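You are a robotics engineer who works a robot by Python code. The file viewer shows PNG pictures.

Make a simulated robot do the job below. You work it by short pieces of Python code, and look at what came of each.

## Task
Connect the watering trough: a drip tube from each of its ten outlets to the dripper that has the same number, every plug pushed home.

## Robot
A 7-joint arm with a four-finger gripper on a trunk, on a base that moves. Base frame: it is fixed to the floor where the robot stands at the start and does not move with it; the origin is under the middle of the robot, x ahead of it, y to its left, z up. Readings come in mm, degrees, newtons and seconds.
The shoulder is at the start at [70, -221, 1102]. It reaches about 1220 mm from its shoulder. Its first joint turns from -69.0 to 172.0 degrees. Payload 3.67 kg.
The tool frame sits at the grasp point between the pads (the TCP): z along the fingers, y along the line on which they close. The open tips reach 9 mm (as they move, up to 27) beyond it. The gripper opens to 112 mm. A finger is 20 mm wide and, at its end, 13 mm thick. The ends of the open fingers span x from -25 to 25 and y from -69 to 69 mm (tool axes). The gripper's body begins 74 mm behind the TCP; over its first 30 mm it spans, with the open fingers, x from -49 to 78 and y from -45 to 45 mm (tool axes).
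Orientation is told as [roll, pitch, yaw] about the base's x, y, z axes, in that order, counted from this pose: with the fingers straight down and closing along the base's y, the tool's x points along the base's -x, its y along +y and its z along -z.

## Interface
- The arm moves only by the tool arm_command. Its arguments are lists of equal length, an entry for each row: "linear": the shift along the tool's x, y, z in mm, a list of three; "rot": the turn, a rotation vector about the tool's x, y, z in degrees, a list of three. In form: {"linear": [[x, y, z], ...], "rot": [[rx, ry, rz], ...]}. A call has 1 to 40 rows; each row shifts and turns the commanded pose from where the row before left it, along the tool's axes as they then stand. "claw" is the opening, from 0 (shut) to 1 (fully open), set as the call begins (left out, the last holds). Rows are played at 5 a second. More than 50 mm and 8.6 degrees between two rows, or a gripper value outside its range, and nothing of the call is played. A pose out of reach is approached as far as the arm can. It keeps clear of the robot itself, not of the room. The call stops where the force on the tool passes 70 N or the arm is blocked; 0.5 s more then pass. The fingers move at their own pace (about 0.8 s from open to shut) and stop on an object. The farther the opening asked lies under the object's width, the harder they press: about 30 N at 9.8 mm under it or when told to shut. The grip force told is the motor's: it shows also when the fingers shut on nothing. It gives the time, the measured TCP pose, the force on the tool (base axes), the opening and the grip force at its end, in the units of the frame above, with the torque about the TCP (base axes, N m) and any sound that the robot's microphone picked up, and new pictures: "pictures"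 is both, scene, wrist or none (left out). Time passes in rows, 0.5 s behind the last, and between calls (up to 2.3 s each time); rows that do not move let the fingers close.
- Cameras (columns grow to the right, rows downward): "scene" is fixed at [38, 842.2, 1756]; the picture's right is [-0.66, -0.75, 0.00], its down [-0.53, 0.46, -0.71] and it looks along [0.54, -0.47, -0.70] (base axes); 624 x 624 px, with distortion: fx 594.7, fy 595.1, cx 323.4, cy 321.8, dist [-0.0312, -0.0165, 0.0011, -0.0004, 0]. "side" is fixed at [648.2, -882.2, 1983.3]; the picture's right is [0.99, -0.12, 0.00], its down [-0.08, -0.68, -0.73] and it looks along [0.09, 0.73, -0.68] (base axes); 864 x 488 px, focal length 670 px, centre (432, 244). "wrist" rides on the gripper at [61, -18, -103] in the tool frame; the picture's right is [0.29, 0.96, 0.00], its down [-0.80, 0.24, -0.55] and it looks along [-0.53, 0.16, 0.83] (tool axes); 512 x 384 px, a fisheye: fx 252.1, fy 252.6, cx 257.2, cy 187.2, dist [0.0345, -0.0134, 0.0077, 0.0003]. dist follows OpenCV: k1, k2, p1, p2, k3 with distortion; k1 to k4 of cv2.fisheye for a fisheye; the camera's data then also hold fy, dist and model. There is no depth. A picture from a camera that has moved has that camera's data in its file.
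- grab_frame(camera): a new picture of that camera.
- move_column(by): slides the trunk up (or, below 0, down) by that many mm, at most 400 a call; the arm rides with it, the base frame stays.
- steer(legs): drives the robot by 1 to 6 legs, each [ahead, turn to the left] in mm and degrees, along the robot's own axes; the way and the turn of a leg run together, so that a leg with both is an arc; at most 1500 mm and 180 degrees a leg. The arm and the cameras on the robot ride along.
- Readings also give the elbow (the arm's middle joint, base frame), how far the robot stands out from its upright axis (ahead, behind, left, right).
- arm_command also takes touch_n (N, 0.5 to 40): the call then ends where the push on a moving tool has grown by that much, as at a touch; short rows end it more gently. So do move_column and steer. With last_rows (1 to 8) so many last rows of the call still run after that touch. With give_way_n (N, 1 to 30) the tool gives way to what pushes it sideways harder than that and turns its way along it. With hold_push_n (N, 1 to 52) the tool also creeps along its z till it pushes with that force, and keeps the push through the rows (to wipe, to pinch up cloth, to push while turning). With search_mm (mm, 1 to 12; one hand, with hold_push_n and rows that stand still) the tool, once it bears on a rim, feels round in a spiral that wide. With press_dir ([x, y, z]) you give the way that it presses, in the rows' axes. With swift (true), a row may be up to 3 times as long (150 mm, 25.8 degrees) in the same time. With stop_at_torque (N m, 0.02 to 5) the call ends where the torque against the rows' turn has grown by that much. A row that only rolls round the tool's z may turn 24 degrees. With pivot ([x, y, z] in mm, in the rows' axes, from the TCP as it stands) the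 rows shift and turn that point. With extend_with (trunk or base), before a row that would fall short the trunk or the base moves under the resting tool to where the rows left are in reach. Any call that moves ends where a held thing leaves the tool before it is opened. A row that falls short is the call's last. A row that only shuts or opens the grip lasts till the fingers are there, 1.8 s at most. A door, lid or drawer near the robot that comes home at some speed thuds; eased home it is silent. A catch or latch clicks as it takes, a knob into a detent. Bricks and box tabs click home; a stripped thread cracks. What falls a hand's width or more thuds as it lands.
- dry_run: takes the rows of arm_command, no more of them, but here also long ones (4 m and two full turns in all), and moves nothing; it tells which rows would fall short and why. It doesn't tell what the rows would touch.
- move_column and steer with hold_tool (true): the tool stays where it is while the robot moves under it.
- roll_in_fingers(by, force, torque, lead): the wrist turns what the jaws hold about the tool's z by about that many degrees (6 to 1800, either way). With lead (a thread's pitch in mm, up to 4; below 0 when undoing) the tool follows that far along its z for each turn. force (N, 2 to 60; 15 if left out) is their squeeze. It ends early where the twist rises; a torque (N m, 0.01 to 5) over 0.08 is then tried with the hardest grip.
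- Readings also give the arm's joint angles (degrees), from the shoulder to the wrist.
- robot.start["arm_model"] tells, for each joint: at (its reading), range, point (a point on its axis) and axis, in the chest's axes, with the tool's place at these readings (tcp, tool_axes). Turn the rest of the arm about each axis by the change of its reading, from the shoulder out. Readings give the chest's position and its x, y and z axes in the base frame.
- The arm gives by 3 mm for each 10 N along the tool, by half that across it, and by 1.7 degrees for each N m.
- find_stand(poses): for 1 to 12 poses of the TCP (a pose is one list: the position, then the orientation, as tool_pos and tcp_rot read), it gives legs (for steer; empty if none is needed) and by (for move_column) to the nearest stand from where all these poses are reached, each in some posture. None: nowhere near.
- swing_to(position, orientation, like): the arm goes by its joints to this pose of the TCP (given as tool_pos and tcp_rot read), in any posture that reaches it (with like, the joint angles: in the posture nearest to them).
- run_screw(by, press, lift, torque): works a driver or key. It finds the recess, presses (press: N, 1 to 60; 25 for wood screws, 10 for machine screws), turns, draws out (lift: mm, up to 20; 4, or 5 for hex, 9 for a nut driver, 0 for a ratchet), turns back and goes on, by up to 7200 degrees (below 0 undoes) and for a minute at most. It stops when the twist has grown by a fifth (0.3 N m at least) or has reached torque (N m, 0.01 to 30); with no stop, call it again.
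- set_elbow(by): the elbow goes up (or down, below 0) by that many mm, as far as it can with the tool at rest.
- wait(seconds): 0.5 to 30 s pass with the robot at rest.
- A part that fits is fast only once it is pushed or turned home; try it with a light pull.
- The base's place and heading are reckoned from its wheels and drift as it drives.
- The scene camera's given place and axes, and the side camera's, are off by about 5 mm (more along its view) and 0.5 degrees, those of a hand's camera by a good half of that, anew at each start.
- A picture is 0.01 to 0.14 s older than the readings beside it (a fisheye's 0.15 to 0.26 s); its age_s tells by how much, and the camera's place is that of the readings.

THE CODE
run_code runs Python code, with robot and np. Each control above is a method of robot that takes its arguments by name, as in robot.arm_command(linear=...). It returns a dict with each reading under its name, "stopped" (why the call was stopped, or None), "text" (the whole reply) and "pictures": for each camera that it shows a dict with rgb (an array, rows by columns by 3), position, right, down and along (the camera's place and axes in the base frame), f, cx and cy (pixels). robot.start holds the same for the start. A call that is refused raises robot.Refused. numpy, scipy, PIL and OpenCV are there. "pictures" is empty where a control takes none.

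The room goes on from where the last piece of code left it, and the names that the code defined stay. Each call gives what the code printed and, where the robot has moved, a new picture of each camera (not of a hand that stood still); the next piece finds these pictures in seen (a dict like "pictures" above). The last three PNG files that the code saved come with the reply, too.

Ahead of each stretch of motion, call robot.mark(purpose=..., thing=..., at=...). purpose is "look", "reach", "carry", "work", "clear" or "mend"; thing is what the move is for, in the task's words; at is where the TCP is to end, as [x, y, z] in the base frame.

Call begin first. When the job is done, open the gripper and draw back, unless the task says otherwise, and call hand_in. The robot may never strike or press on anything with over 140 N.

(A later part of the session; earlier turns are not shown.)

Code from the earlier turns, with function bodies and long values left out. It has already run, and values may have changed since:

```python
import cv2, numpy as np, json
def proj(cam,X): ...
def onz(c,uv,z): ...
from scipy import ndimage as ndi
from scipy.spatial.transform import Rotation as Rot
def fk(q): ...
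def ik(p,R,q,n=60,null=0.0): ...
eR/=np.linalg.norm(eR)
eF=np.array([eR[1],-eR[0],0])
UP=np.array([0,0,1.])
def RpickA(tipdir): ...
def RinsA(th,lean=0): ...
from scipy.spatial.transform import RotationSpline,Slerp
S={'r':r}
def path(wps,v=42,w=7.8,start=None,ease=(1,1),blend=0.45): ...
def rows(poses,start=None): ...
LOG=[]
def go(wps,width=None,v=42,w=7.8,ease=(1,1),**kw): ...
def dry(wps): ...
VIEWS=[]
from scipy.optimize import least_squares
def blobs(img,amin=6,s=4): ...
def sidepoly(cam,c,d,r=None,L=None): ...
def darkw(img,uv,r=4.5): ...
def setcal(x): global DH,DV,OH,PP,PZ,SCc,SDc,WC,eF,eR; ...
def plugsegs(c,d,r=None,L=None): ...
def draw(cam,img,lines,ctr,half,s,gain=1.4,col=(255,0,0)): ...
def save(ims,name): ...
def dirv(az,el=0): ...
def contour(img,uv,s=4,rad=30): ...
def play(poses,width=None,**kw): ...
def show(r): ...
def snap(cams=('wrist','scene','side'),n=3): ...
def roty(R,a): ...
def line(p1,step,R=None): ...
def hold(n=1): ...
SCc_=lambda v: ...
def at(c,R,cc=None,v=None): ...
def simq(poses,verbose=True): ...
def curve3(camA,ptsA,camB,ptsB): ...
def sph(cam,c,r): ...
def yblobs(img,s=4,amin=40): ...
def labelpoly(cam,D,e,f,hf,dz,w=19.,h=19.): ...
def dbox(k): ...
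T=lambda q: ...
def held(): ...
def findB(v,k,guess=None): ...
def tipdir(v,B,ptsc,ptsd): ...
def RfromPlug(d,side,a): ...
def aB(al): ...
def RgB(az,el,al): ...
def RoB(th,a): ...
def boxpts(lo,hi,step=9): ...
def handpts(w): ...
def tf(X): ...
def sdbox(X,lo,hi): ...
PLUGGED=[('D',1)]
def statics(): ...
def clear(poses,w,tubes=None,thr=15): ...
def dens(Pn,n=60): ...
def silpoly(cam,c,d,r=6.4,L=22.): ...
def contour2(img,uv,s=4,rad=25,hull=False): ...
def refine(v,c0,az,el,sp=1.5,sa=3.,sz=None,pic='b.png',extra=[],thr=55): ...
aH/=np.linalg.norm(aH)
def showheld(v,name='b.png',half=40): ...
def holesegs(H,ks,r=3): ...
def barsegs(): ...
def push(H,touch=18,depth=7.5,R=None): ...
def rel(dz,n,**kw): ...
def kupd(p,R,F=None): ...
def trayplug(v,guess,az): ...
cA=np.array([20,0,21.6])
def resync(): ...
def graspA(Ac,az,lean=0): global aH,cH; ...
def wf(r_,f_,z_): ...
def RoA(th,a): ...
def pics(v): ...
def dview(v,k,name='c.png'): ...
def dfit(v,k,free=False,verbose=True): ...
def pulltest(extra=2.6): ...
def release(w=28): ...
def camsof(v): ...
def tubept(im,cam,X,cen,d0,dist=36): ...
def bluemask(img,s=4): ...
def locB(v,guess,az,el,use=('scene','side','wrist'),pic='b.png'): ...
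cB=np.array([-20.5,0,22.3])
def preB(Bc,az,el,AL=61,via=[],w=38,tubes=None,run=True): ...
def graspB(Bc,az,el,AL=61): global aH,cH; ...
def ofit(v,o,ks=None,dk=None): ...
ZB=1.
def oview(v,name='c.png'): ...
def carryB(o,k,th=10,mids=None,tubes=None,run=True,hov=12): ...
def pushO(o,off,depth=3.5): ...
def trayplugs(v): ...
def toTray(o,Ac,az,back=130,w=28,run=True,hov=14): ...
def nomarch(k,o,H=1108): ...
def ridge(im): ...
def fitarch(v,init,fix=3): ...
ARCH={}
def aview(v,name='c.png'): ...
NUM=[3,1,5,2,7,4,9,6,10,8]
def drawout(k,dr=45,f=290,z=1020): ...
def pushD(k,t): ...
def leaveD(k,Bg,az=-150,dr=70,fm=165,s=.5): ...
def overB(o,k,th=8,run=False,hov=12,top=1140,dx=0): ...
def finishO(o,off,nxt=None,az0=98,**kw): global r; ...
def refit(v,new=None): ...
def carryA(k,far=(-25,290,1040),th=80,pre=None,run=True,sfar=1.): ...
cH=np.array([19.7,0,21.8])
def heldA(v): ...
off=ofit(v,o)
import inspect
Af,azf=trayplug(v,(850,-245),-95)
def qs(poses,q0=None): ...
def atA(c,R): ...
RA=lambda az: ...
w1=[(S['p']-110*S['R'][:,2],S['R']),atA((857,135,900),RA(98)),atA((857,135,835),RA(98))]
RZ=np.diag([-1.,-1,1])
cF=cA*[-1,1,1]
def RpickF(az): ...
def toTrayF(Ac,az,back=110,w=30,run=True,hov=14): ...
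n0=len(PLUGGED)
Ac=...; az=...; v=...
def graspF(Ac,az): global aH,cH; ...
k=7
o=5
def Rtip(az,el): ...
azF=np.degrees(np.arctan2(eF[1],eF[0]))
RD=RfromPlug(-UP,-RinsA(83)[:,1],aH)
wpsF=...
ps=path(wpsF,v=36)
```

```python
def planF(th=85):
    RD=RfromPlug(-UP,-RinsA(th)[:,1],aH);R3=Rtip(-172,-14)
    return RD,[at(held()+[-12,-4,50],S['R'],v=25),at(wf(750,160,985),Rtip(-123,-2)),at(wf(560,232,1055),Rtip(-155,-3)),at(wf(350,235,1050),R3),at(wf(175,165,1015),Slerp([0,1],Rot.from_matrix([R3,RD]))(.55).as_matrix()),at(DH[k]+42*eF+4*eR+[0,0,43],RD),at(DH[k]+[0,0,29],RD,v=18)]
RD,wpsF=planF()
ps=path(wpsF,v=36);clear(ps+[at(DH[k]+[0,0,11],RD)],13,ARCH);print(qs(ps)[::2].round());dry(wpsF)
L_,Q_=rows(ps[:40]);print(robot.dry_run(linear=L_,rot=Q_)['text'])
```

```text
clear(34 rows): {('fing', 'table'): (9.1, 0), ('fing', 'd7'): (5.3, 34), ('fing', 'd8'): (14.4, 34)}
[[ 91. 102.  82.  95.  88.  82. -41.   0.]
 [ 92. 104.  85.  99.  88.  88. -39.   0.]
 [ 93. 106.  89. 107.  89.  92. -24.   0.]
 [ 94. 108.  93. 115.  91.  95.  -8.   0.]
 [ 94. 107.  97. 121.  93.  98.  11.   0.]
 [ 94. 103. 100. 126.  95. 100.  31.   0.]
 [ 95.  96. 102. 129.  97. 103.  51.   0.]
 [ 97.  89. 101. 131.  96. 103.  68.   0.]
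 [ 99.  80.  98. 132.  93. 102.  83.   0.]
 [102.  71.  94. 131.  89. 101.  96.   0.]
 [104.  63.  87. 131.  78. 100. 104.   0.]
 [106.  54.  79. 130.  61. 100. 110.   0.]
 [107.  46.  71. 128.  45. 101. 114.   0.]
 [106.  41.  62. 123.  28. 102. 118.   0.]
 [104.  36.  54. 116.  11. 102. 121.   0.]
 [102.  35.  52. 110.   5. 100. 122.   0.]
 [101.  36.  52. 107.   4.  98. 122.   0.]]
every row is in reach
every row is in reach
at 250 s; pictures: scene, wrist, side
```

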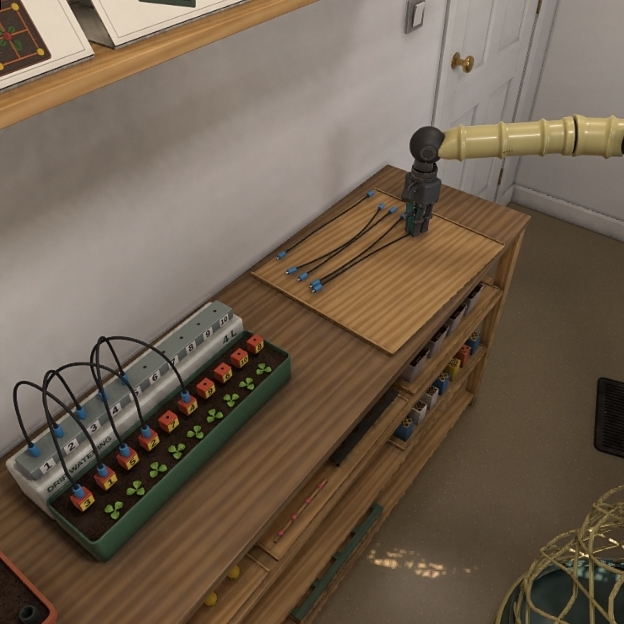

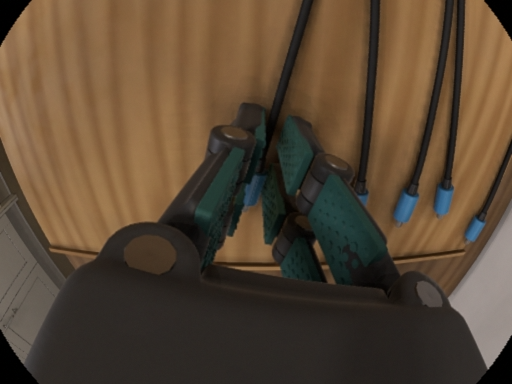

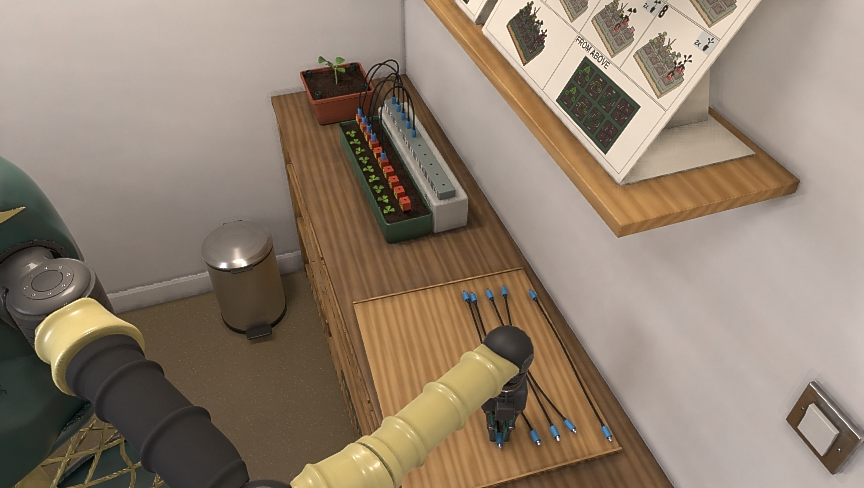

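```python
robot.mark(purpose='carry',thing='drip tube, first plug to dripper %d'%NUM[k],at=[float(t) for t in DH[k]+[0,0,11]-RD@cH])
r=play(ps)
v=snap();pics(v)
p_,R_=v['est'];save([draw(v['wc'],v['wrist']['rgb'],sum([dbox(j) for j in range(4,10)],[])+holesegs(OH,range(5,10))+plugsegs(p_+R_@cH,R_@aH,6.2,22.4),(250,200),120,5,gain=1.7)],'c.png')
b=blobs(v['side']['rgb'],10);b=[tf(onz(SDc,q[:2],835)) for q in b];print('B?',[q.round() for q in b if q[0]>150])
```

```text
t 257.5 pos [701.9 482.4 971.4] err [ 0.34 -0.19 -1.9 ] 0.54 F [-0.3, -0.2, -0.4] T [0.03, 0.03, 0.02] w 12.9 29.9 q [90, 43, 67, 108, -5, 96, 113] elb [634, -4, 1156] stop: None
B? [array([331., -29., 835.]), array([ 500., -145.,  835.]), array([ 497., -108.,  835.]), array([ 533., -202.,  835.]), array([494., -69., 835.]), array([ 868., -116.,  835.]), array([871., -82., 835.]), array([ 906., -176.,  835.]), array([867., -42., 835.])]
at 257 s; pictures: scene, wrist, side, a.png, b.png, c.png
```

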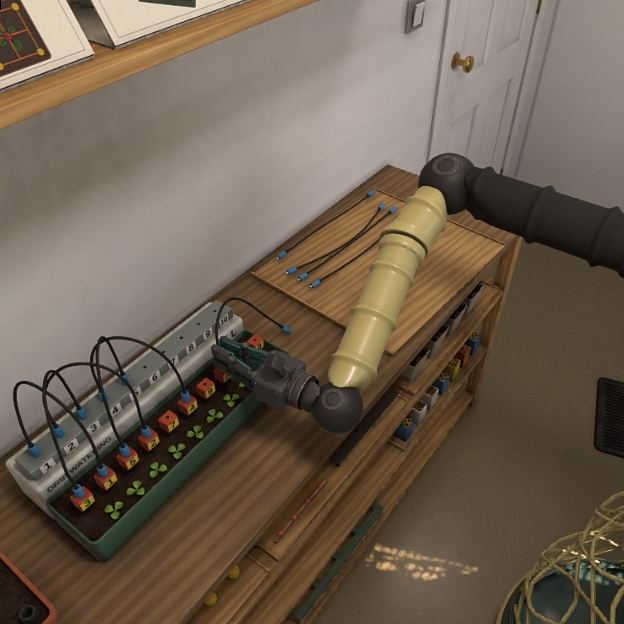

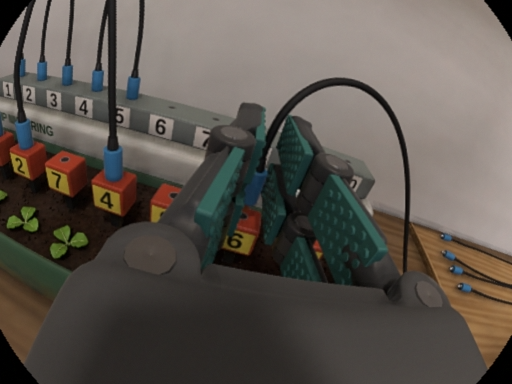

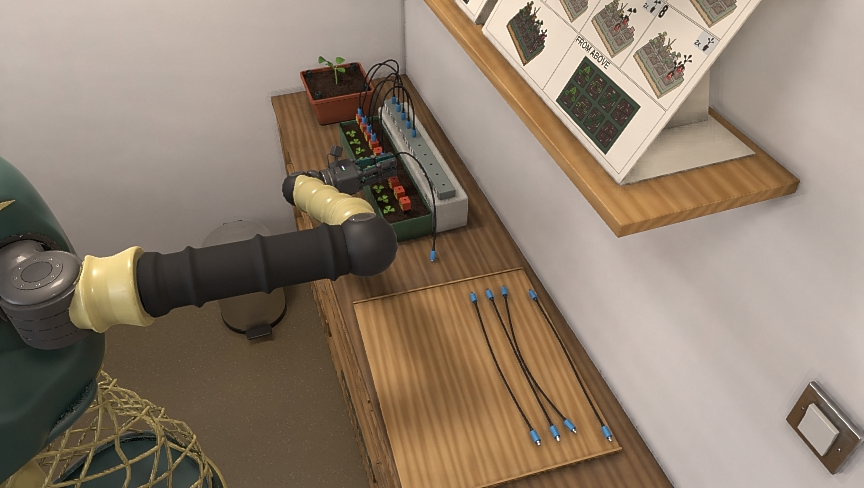

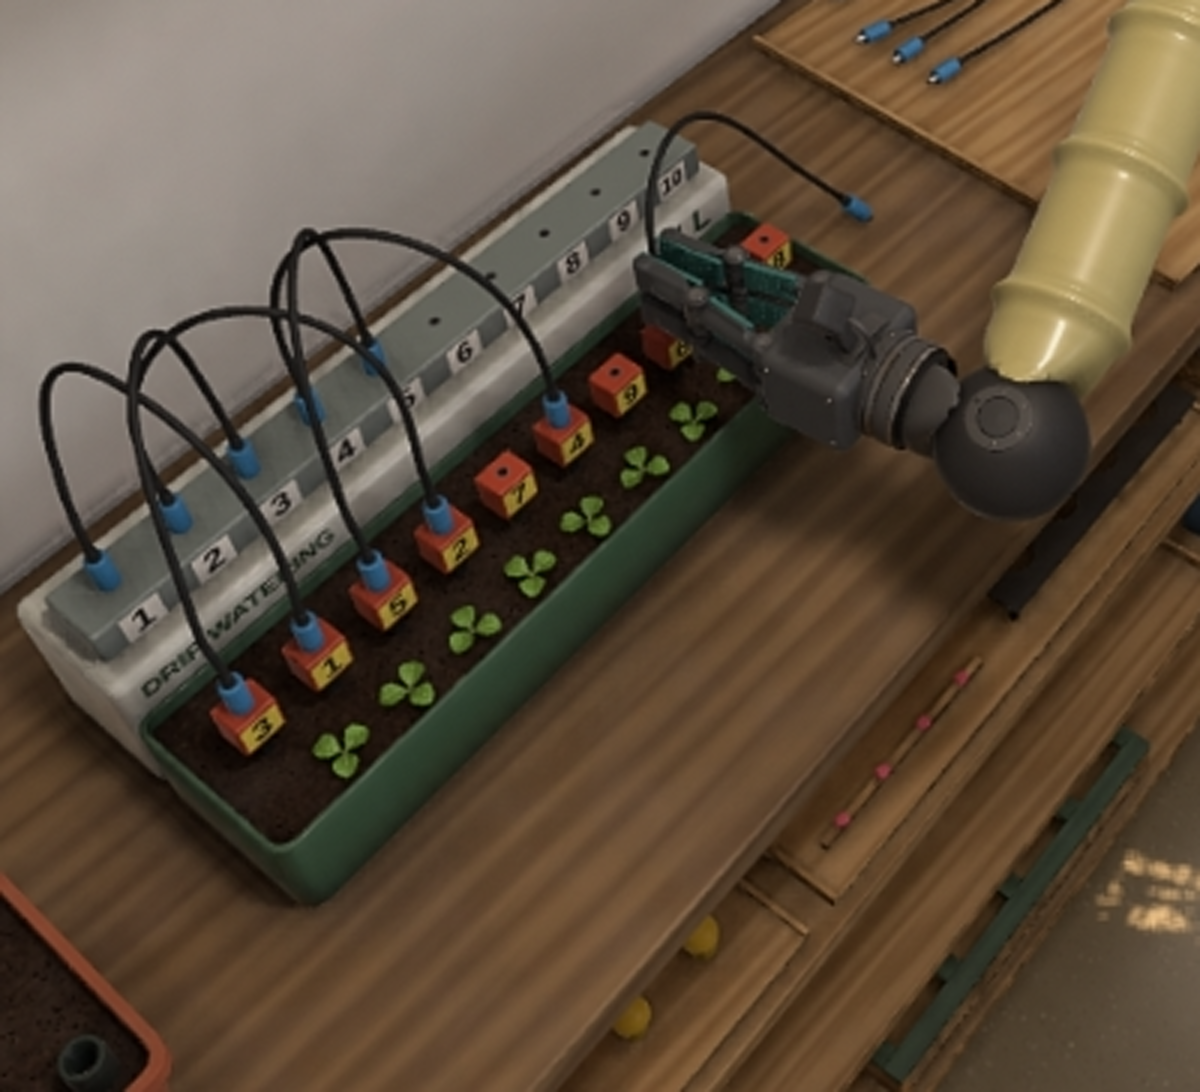

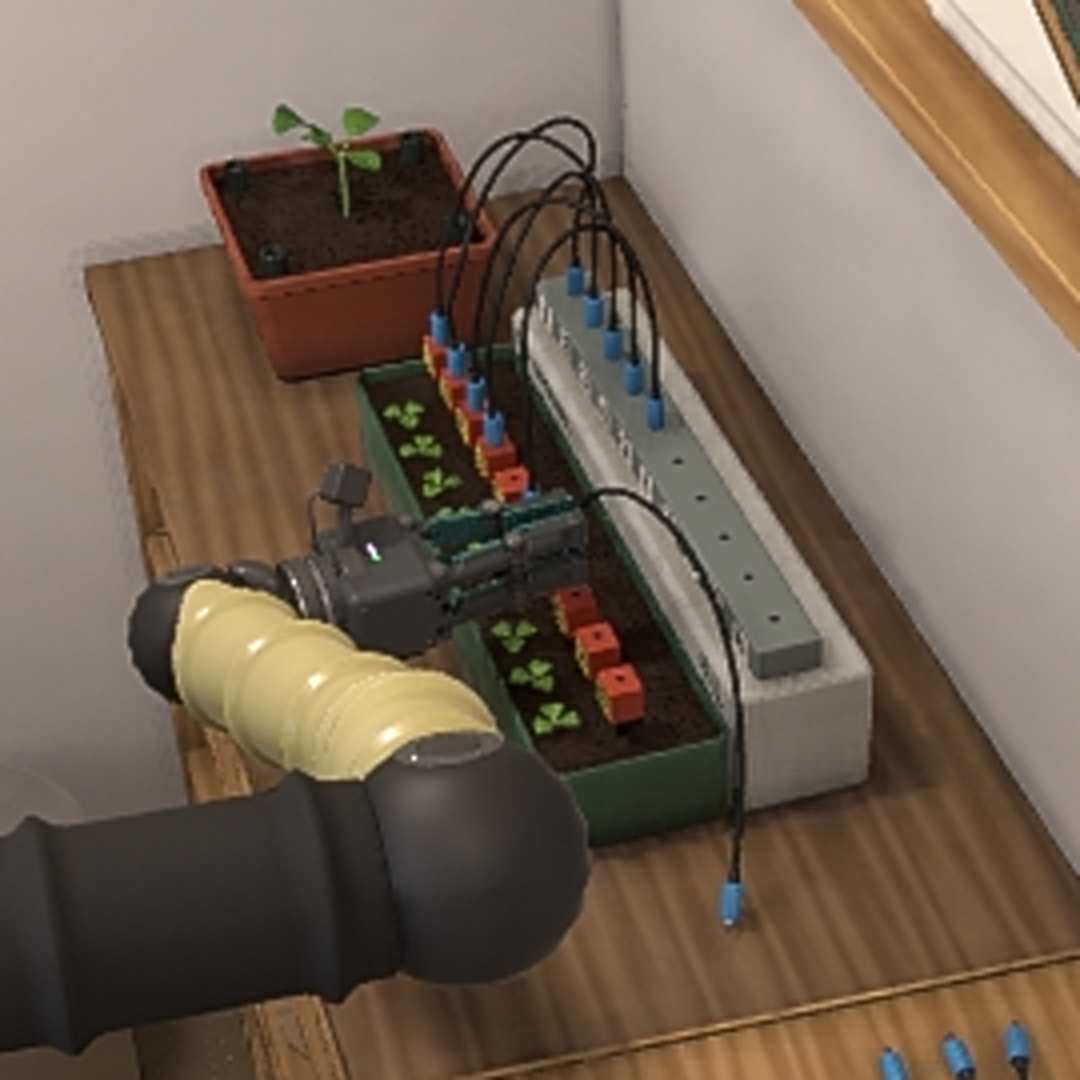

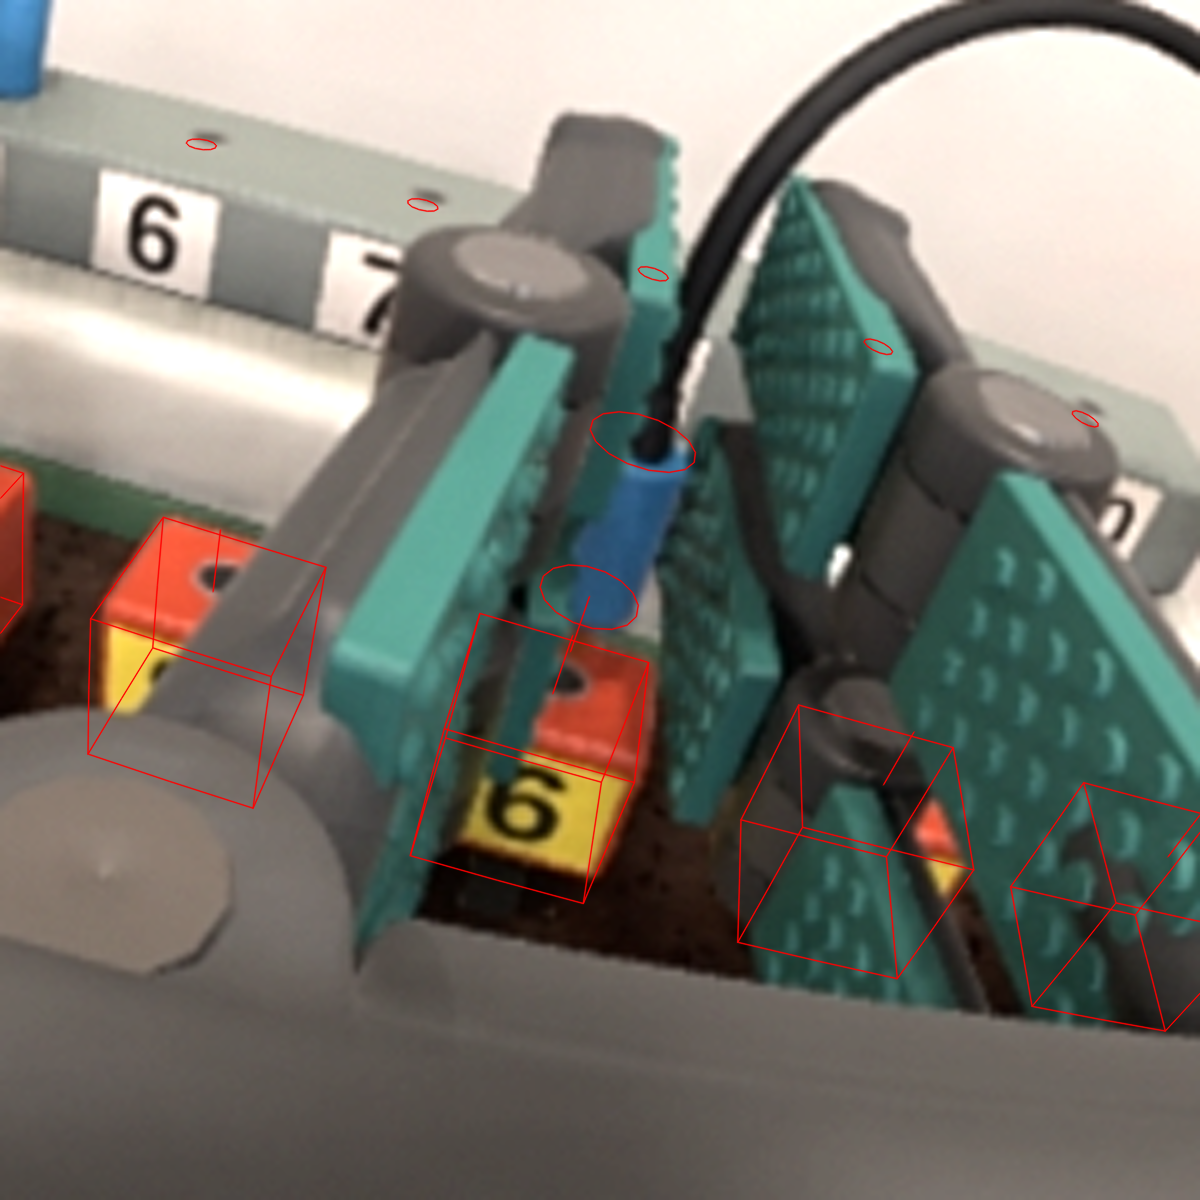

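```python
def hfit(v,k,Ds,Os,ctr=None):
    cam=v['wc'];img=v['wrist']['rgb'];obs=[];g=ndi.gaussian_filter(img.astype(float).mean(-1),1.2)/ndi.gaussian_filter(img.astype(float).mean(-1),5)
    for H,js,rad in((DH,Ds,4.),(OH,Os,4.)):
        for j in js:
            X=H[j]+[0,0,ZB];uv=proj(cam,X);u,w=int(round(uv[0])),int(round(uv[1]));P_=g[w-4:w+5,u-4:u+5];i=np.unravel_index(P_.argmin(),P_.shape)
            q=darkw(img,(u-4+i[1],w-4+i[0]),rad);obs.append((X,np.array(q)));print(j,uv.round(1),np.round(q,1))
    return obs
print(ZB);obs=hfit(v,k,[7,6,4],[5,6,9])
t=dfit(v,5)
save([draw(v['wc'],v['wrist']['rgb'],holesegs(DH,range(10)),proj(v['wc'],DH[j]),16,14,gain=1.7) for j in (4,6,7)],'c.png')
def solve(obs,ctr,wt=None):
    cam=v['wc']
    def f(p):
        Rz=Rot.from_rotvec(np.radians(p[3:6])).as_matrix();c=dict(cam);c['position']=ctr+Rz@(cam['position']-ctr)-p[:3]
        for kk in('right','down','along'):c[kk]=Rz@cam[kk]
        return np.concatenate([(proj(c,X)-q)/.6 for X,q in obs]+[p[:3]/1.5,p[3:6]/.25])
    s_=least_squares(f,np.zeros(6),loss='soft_l1');p=s_.x;print('offset right %.2f front %.2f up %.2f'%(p[:3]@eR,p[:3]@eF,p[2]),p[3:],(s_.fun[:2*len(obs)]*.6).round(1));return p[:3]
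t2=solve(obs,DH[k])
```

```text
1.0
7 [240.5 217.1] [242.7 215.8]
6 [172.3 196.7] [173.1 195. ]
4 [ 61.6 159.6] [ 64.5 159.1]
5 [169.9 107.4] [171.3 107.1]
6 [214.3 119.5] [215.6 118.9]
9 [347.  162.4] [348.5 165.8]
labels [3, 4, 5, 6, 7] offset right 0.44 front -1.74 up -0.23 [0.12 0.   0.03 0.74 0.86] res 0.19
offset right 0.90 front -0.95 up 0.52 [ 0.07 -0.04  0.18] [-0.6  0.2  1.1  0.6 -0.9 -0.4  0.3 -0.1  0.3  0.3 -0.5 -3.7]
at 257 s; pictures: c.png
```

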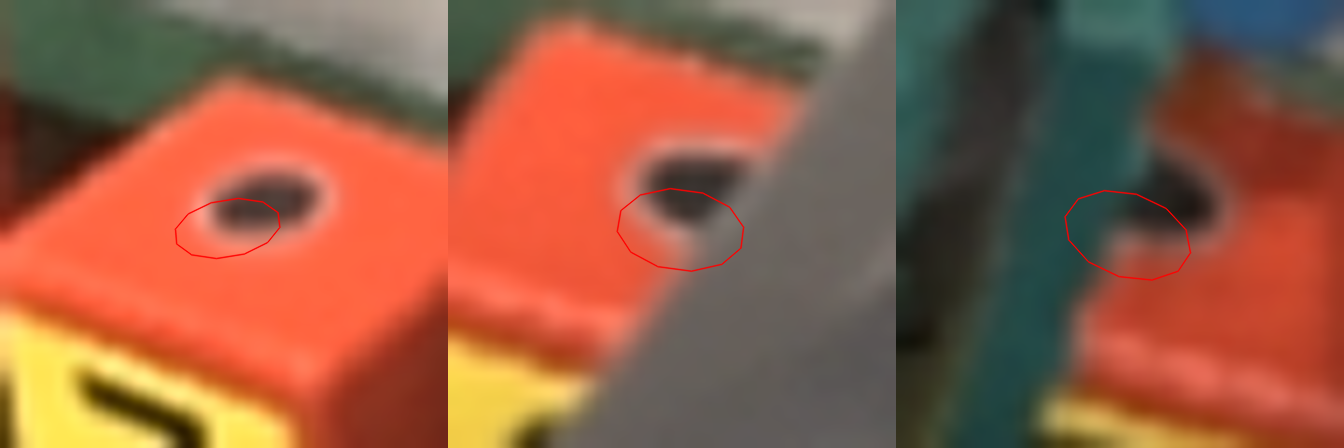

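```python
t=1.1*eR-1.2*eF
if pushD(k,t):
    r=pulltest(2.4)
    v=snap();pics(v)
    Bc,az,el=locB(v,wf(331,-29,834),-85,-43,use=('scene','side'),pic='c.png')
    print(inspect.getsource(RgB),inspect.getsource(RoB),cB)
```

```text
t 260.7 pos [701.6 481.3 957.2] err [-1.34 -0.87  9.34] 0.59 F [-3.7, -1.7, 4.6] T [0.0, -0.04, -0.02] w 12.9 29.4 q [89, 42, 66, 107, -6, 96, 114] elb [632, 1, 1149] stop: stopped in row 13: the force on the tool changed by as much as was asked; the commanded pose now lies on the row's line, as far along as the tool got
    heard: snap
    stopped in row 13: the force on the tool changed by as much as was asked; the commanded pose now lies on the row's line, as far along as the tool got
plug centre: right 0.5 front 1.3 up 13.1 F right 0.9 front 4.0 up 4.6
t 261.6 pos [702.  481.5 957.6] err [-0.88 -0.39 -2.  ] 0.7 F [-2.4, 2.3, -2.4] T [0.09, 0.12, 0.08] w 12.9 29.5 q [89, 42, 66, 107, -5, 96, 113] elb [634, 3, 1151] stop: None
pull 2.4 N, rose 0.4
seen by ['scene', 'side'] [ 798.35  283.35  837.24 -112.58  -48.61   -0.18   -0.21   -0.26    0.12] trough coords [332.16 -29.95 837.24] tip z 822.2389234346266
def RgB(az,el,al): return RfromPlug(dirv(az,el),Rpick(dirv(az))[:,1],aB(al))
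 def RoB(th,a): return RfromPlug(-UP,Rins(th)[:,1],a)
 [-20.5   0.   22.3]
at 262 s; pictures: scene, wrist, side, a.png, b.png, c.png
```

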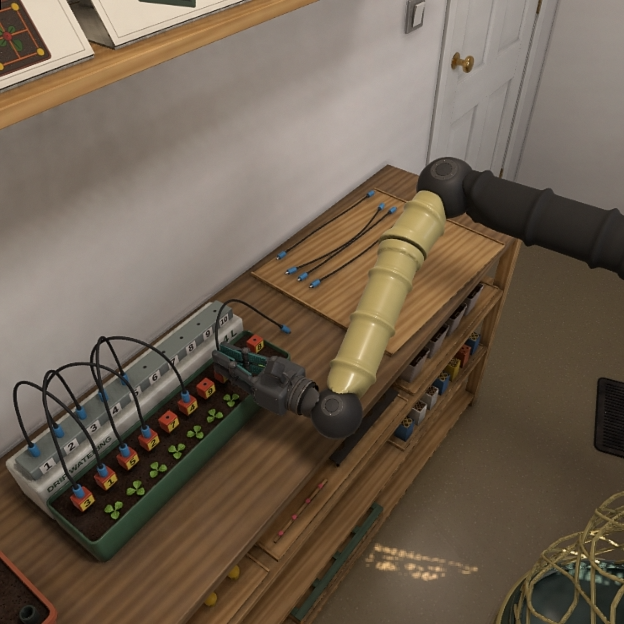

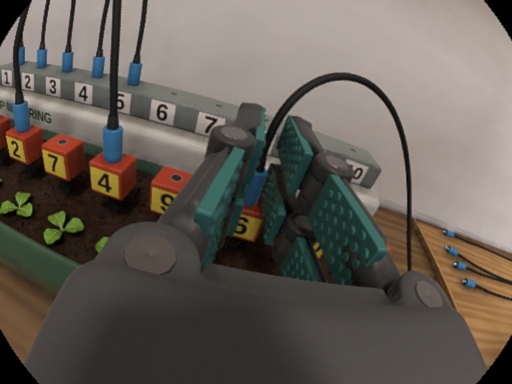

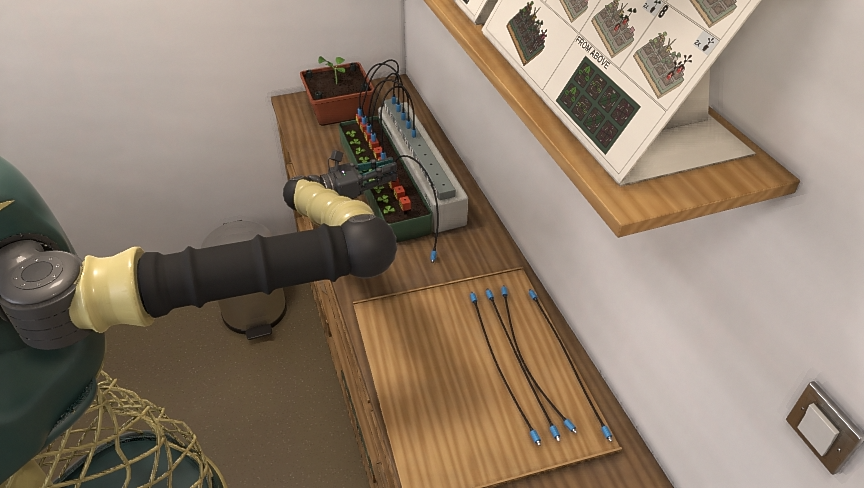

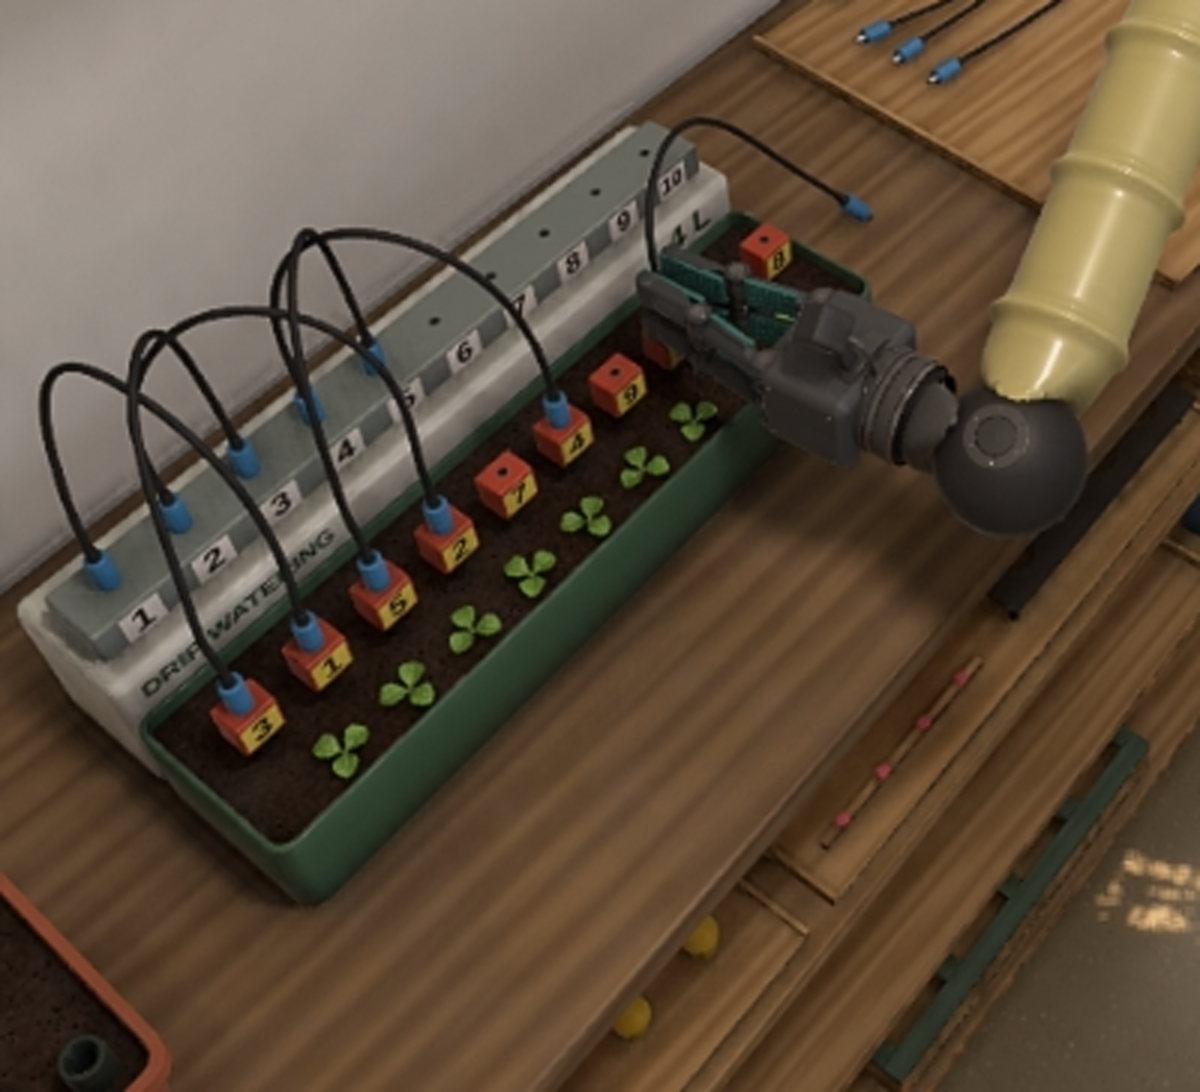

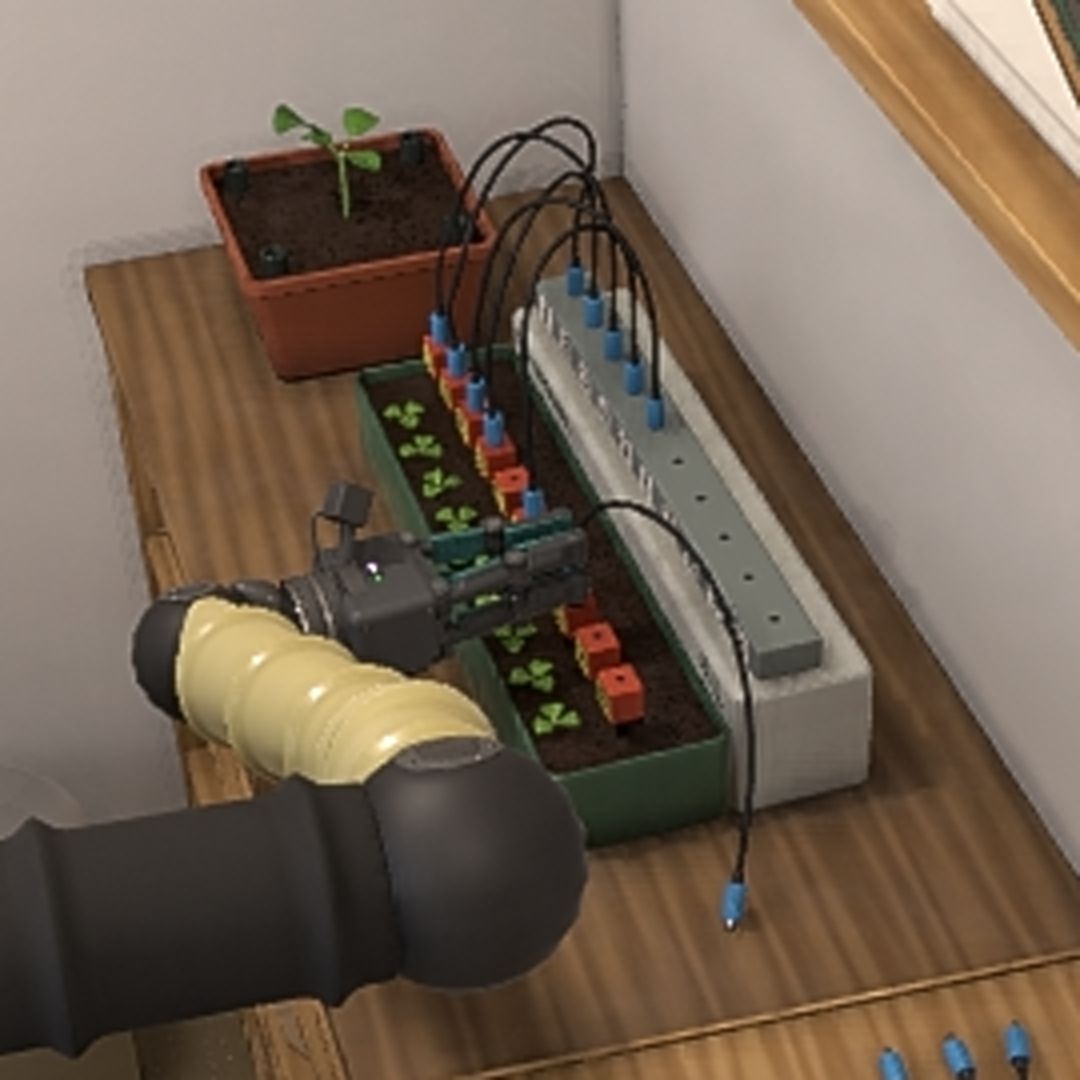

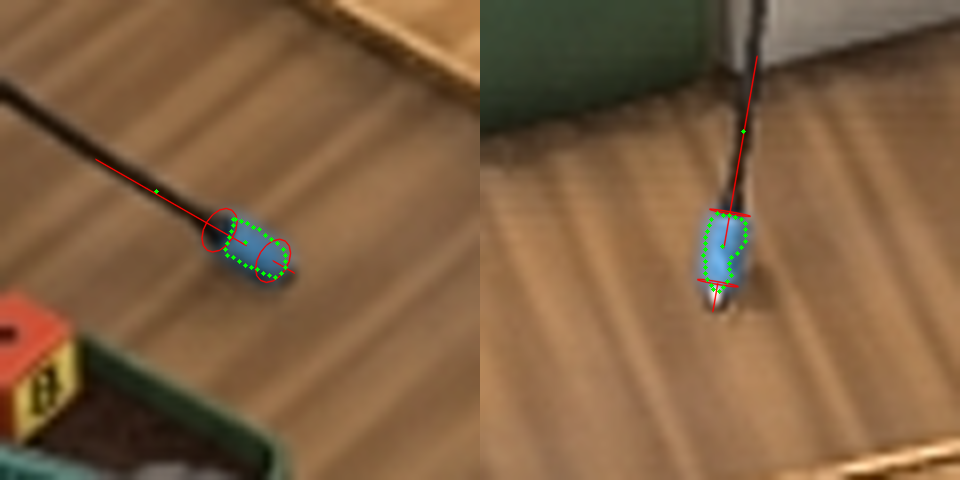

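```python
t=dfit(v,5);p_,R_=v['est'];print('plug centre above hole',(p_+R_@cH-DH[k]-t))
save([draw(v['wc'],v['wrist']['rgb'],dbox(k)+plugsegs(p_+R_@cH,R_@aH,6.2,22.4),(248,200),40,12,gain=1.9),draw(v['wc'],v['wrist']['rgb'],[],(248,200),40,12,gain=1.9)],'c.png')
Rg=RgB(az,el,61);pg=Bc-Rg@cB;Rm=Slerp([0,1],Rot.from_matrix([S['R'],Rg]))
via=[(S['p']-50*S['R'][:,2]+[0,0,4],S['R'],28),(wf(255,105,985),Rm(.5).as_matrix())]
preB(Bc,az,el,via=via,tubes=ARCH,run=False)
print(qs(path(via+[(pg-70*Rg[:,2]+12*dirv(az),Rg),(pg-13*Rg[:,2],Rg,22)]))[::2].round())
```

```text
labels [3, 4, 5, 6, 7] offset right 1.33 front -2.35 up 1.42 [-0.04 -0.03  0.04  0.78  0.53] res 0.2
plug centre above hole [-0.95 -0.58 13.02]
clear(18 rows): {('fing', 'd6'): (9.4, 0), ('fing', 'd7'): (9.9, 0), ('fing', 'd8'): (8.7, 0), ('fing', 'table'): (10.8, 18)}
min [89. 43. 61. 96. -6. 55. 10.] max [110.  73.  67. 128.  91. 100. 113.] err 1.7053025658242404e-15
[[ 89.  43.  67. 108.  -6.  97. 113.   0.]
 [ 89.  45.  67. 115.  -4.  99. 110.   0.]
 [ 94.  55.  67. 124.   6.  87. 101.   0.]
 [100.  64.  67. 128.  20.  73.  88.   0.]
 [106.  71.  66. 125.  40.  61.  68.   0.]
 [109.  73.  63. 116.  65.  55.  41.   0.]
 [110.  71.  62. 104.  87.  58.  15.   0.]
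 [107.  68.  62.  98.  91.  57.  10.   0.]
 [105.  66.  61.  96.  91.  55.  10.   0.]]
at 262 s; pictures: c.png
```

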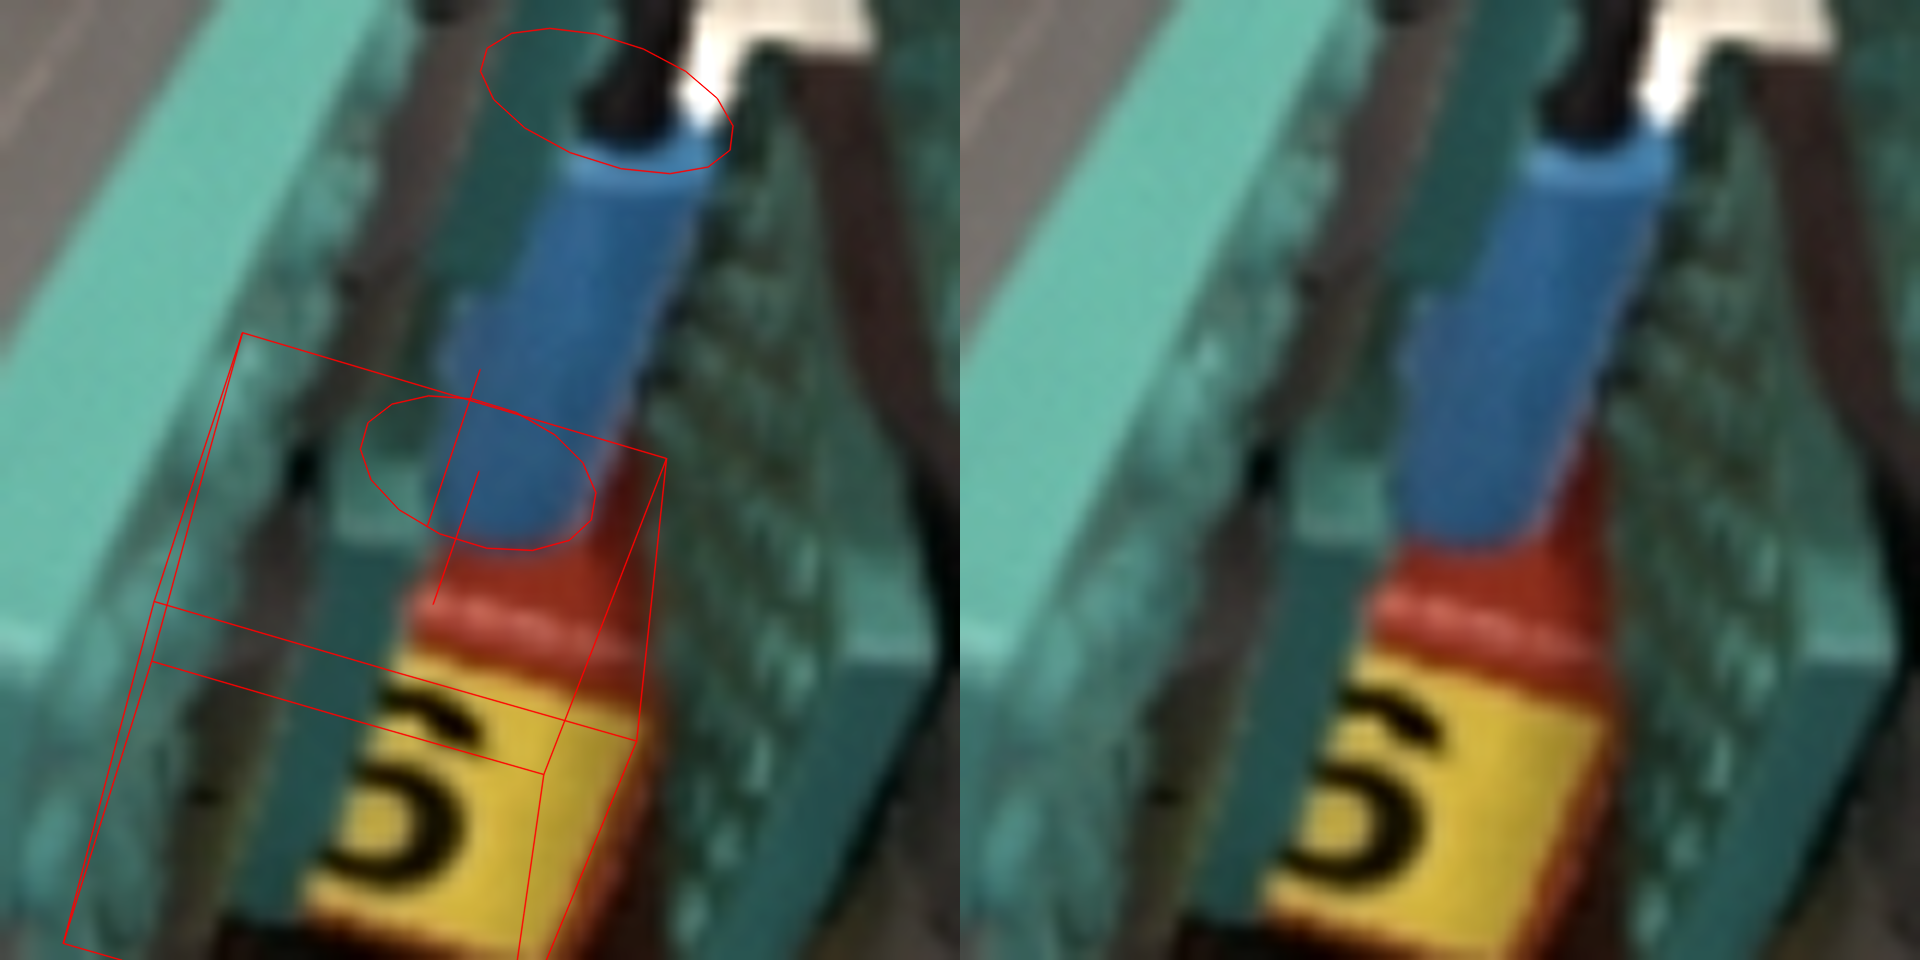

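```python
def letD(k):
    PLUGGED.append(('D',k))
    robot.mark(purpose='clear',thing='plug in dripper %d'%NUM[k],at=[float(q) for q in S['p']-45*S['R'][:,2]])
    release()
letD(k)
via=[(S['p']-50*S['R'][:,2]+[0,0,4],S['R'],28),(wf(255,105,985),Rm(.5).as_matrix())]
v,out=preB(Bc,az,el,via=via,tubes=ARCH)
print(out, np.linalg.norm(out[0]-Bc))
```

```text
t 263.2 pos [701.1 481.2 959.2] err [-2.11 -0.03  0.44] 0.24 F [0.0, -0.5, 0.3] T [-0.01, 0.03, 0.01] w 28.0 0.0 q [89, 42, 66, 107, -5, 96, 113] elb [636, 1, 1150] stop: None
    mean force: [-0.06, 0.14, -0.16]
clear(18 rows): {('fing', 'd6'): (9.6, 0), ('fing', 'd7'): (10.4, 0), ('fing', 'd8'): (9.2, 0), ('fing', 'plugD7'): (11.3, 1), ('fing', 'table'): (10.8, 18)}
min [89. 42. 61. 96. -6. 55. 10.] max [110.  73.  67. 128.  91. 100. 113.] err 1.7053025658242404e-15
t 267.1 pos [803.9 290.4 878.3] err [2.69 0.15 0.92] 0.35 F [0.2, -0.1, -0.4] T [0.0, 0.01, -0.01] w 37.9 0.0 q [106, 66, 59, 96, 92, 54, 9] elb [620, -216, 1219] stop: None
refined [ 799.37  282.4   823.45 -113.61  -45.8     0.93] shift [  1.03  -0.96 -13.8 ] res 0.66
in tool [-26.8   -0.48  47.7 ] [-0.9  -0.01  0.44]
(array([799.37, 282.4 , 823.45]), np.float64(-113.60555568181358), np.float64(-45.80382361061913)) 13.868128180414315
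at 267 s; pictures: scene, wrist, side, b.png
```

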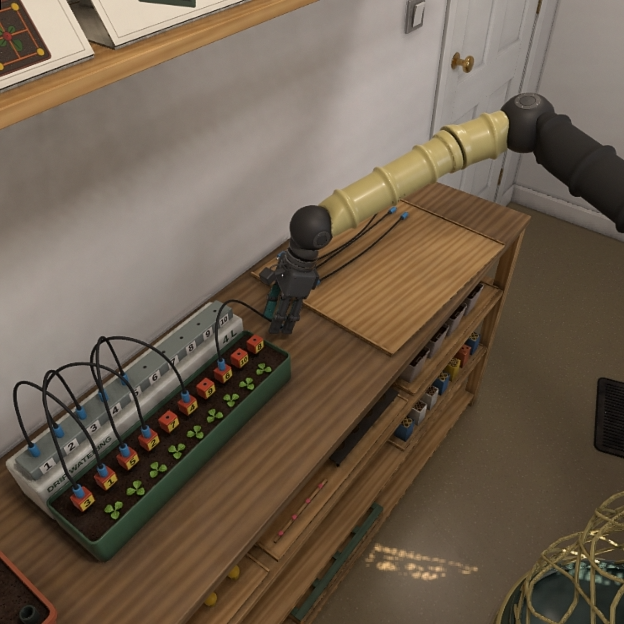

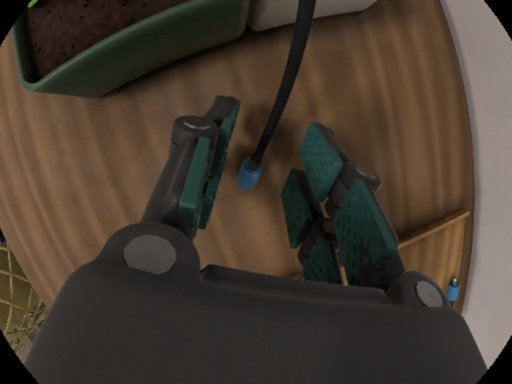

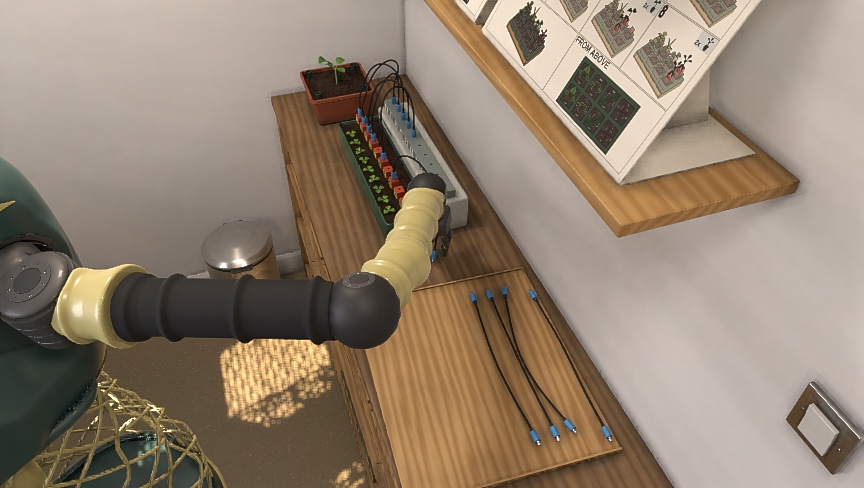

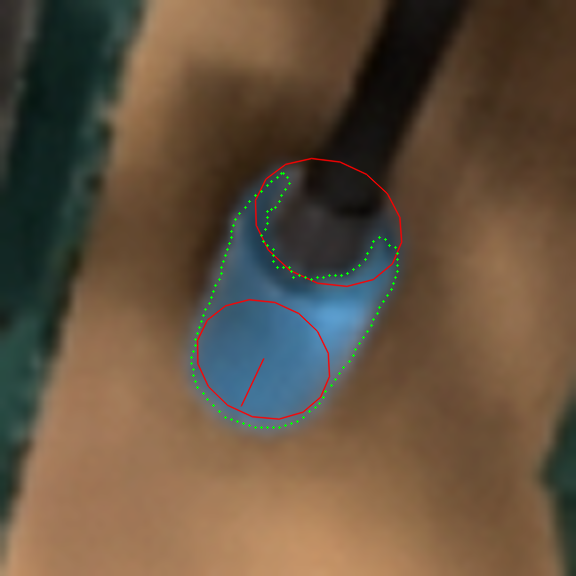

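```python
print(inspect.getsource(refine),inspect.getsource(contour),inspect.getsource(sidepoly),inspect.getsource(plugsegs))
save([draw(v['wc'],v['wrist']['rgb'],plugsegs(Bc,dirv(az,el),6.2,22.4),proj(v['wc'],Bc),36,12,gain=1.5)],'c.png')
```

```text
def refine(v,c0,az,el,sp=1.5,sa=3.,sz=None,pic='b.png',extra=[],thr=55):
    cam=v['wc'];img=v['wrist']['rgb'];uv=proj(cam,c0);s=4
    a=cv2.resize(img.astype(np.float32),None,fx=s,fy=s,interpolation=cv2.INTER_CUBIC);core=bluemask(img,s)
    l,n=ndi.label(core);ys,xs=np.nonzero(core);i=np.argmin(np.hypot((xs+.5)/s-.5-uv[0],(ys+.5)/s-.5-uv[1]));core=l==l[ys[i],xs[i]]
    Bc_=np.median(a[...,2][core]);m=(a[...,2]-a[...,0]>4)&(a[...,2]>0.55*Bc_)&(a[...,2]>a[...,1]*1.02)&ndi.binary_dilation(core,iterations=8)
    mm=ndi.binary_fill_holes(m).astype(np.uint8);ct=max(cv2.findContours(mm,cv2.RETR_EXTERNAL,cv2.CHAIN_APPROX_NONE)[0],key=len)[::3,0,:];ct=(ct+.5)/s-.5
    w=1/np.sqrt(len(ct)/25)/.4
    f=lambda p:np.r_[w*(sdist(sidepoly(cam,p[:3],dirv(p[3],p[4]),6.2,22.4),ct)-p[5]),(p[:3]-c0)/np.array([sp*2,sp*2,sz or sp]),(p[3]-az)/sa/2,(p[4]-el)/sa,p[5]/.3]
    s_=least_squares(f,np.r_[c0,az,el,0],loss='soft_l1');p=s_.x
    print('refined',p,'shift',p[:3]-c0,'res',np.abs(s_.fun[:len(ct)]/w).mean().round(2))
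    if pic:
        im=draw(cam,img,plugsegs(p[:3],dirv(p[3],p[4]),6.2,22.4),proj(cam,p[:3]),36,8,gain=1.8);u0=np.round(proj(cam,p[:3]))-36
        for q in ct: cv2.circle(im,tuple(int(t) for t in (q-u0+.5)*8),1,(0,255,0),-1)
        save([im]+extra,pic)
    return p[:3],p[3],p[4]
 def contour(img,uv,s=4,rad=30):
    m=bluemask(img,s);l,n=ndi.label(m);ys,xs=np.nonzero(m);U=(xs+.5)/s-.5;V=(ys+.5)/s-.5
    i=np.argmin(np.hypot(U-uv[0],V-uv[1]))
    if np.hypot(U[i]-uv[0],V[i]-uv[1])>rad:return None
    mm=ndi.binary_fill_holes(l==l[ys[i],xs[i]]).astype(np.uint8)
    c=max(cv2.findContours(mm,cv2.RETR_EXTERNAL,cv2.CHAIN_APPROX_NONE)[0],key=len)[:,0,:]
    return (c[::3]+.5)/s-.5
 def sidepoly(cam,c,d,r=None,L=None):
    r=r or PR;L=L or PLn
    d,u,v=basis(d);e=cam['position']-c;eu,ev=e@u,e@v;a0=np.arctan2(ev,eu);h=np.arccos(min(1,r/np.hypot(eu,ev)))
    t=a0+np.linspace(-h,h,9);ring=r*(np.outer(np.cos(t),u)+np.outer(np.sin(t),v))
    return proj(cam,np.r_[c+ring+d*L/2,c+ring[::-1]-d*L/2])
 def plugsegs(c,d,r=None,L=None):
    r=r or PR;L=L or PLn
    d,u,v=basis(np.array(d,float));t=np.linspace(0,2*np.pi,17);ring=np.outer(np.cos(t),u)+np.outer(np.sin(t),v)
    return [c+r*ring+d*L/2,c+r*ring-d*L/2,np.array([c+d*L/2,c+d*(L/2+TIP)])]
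at 267 s; pictures: c.png
```

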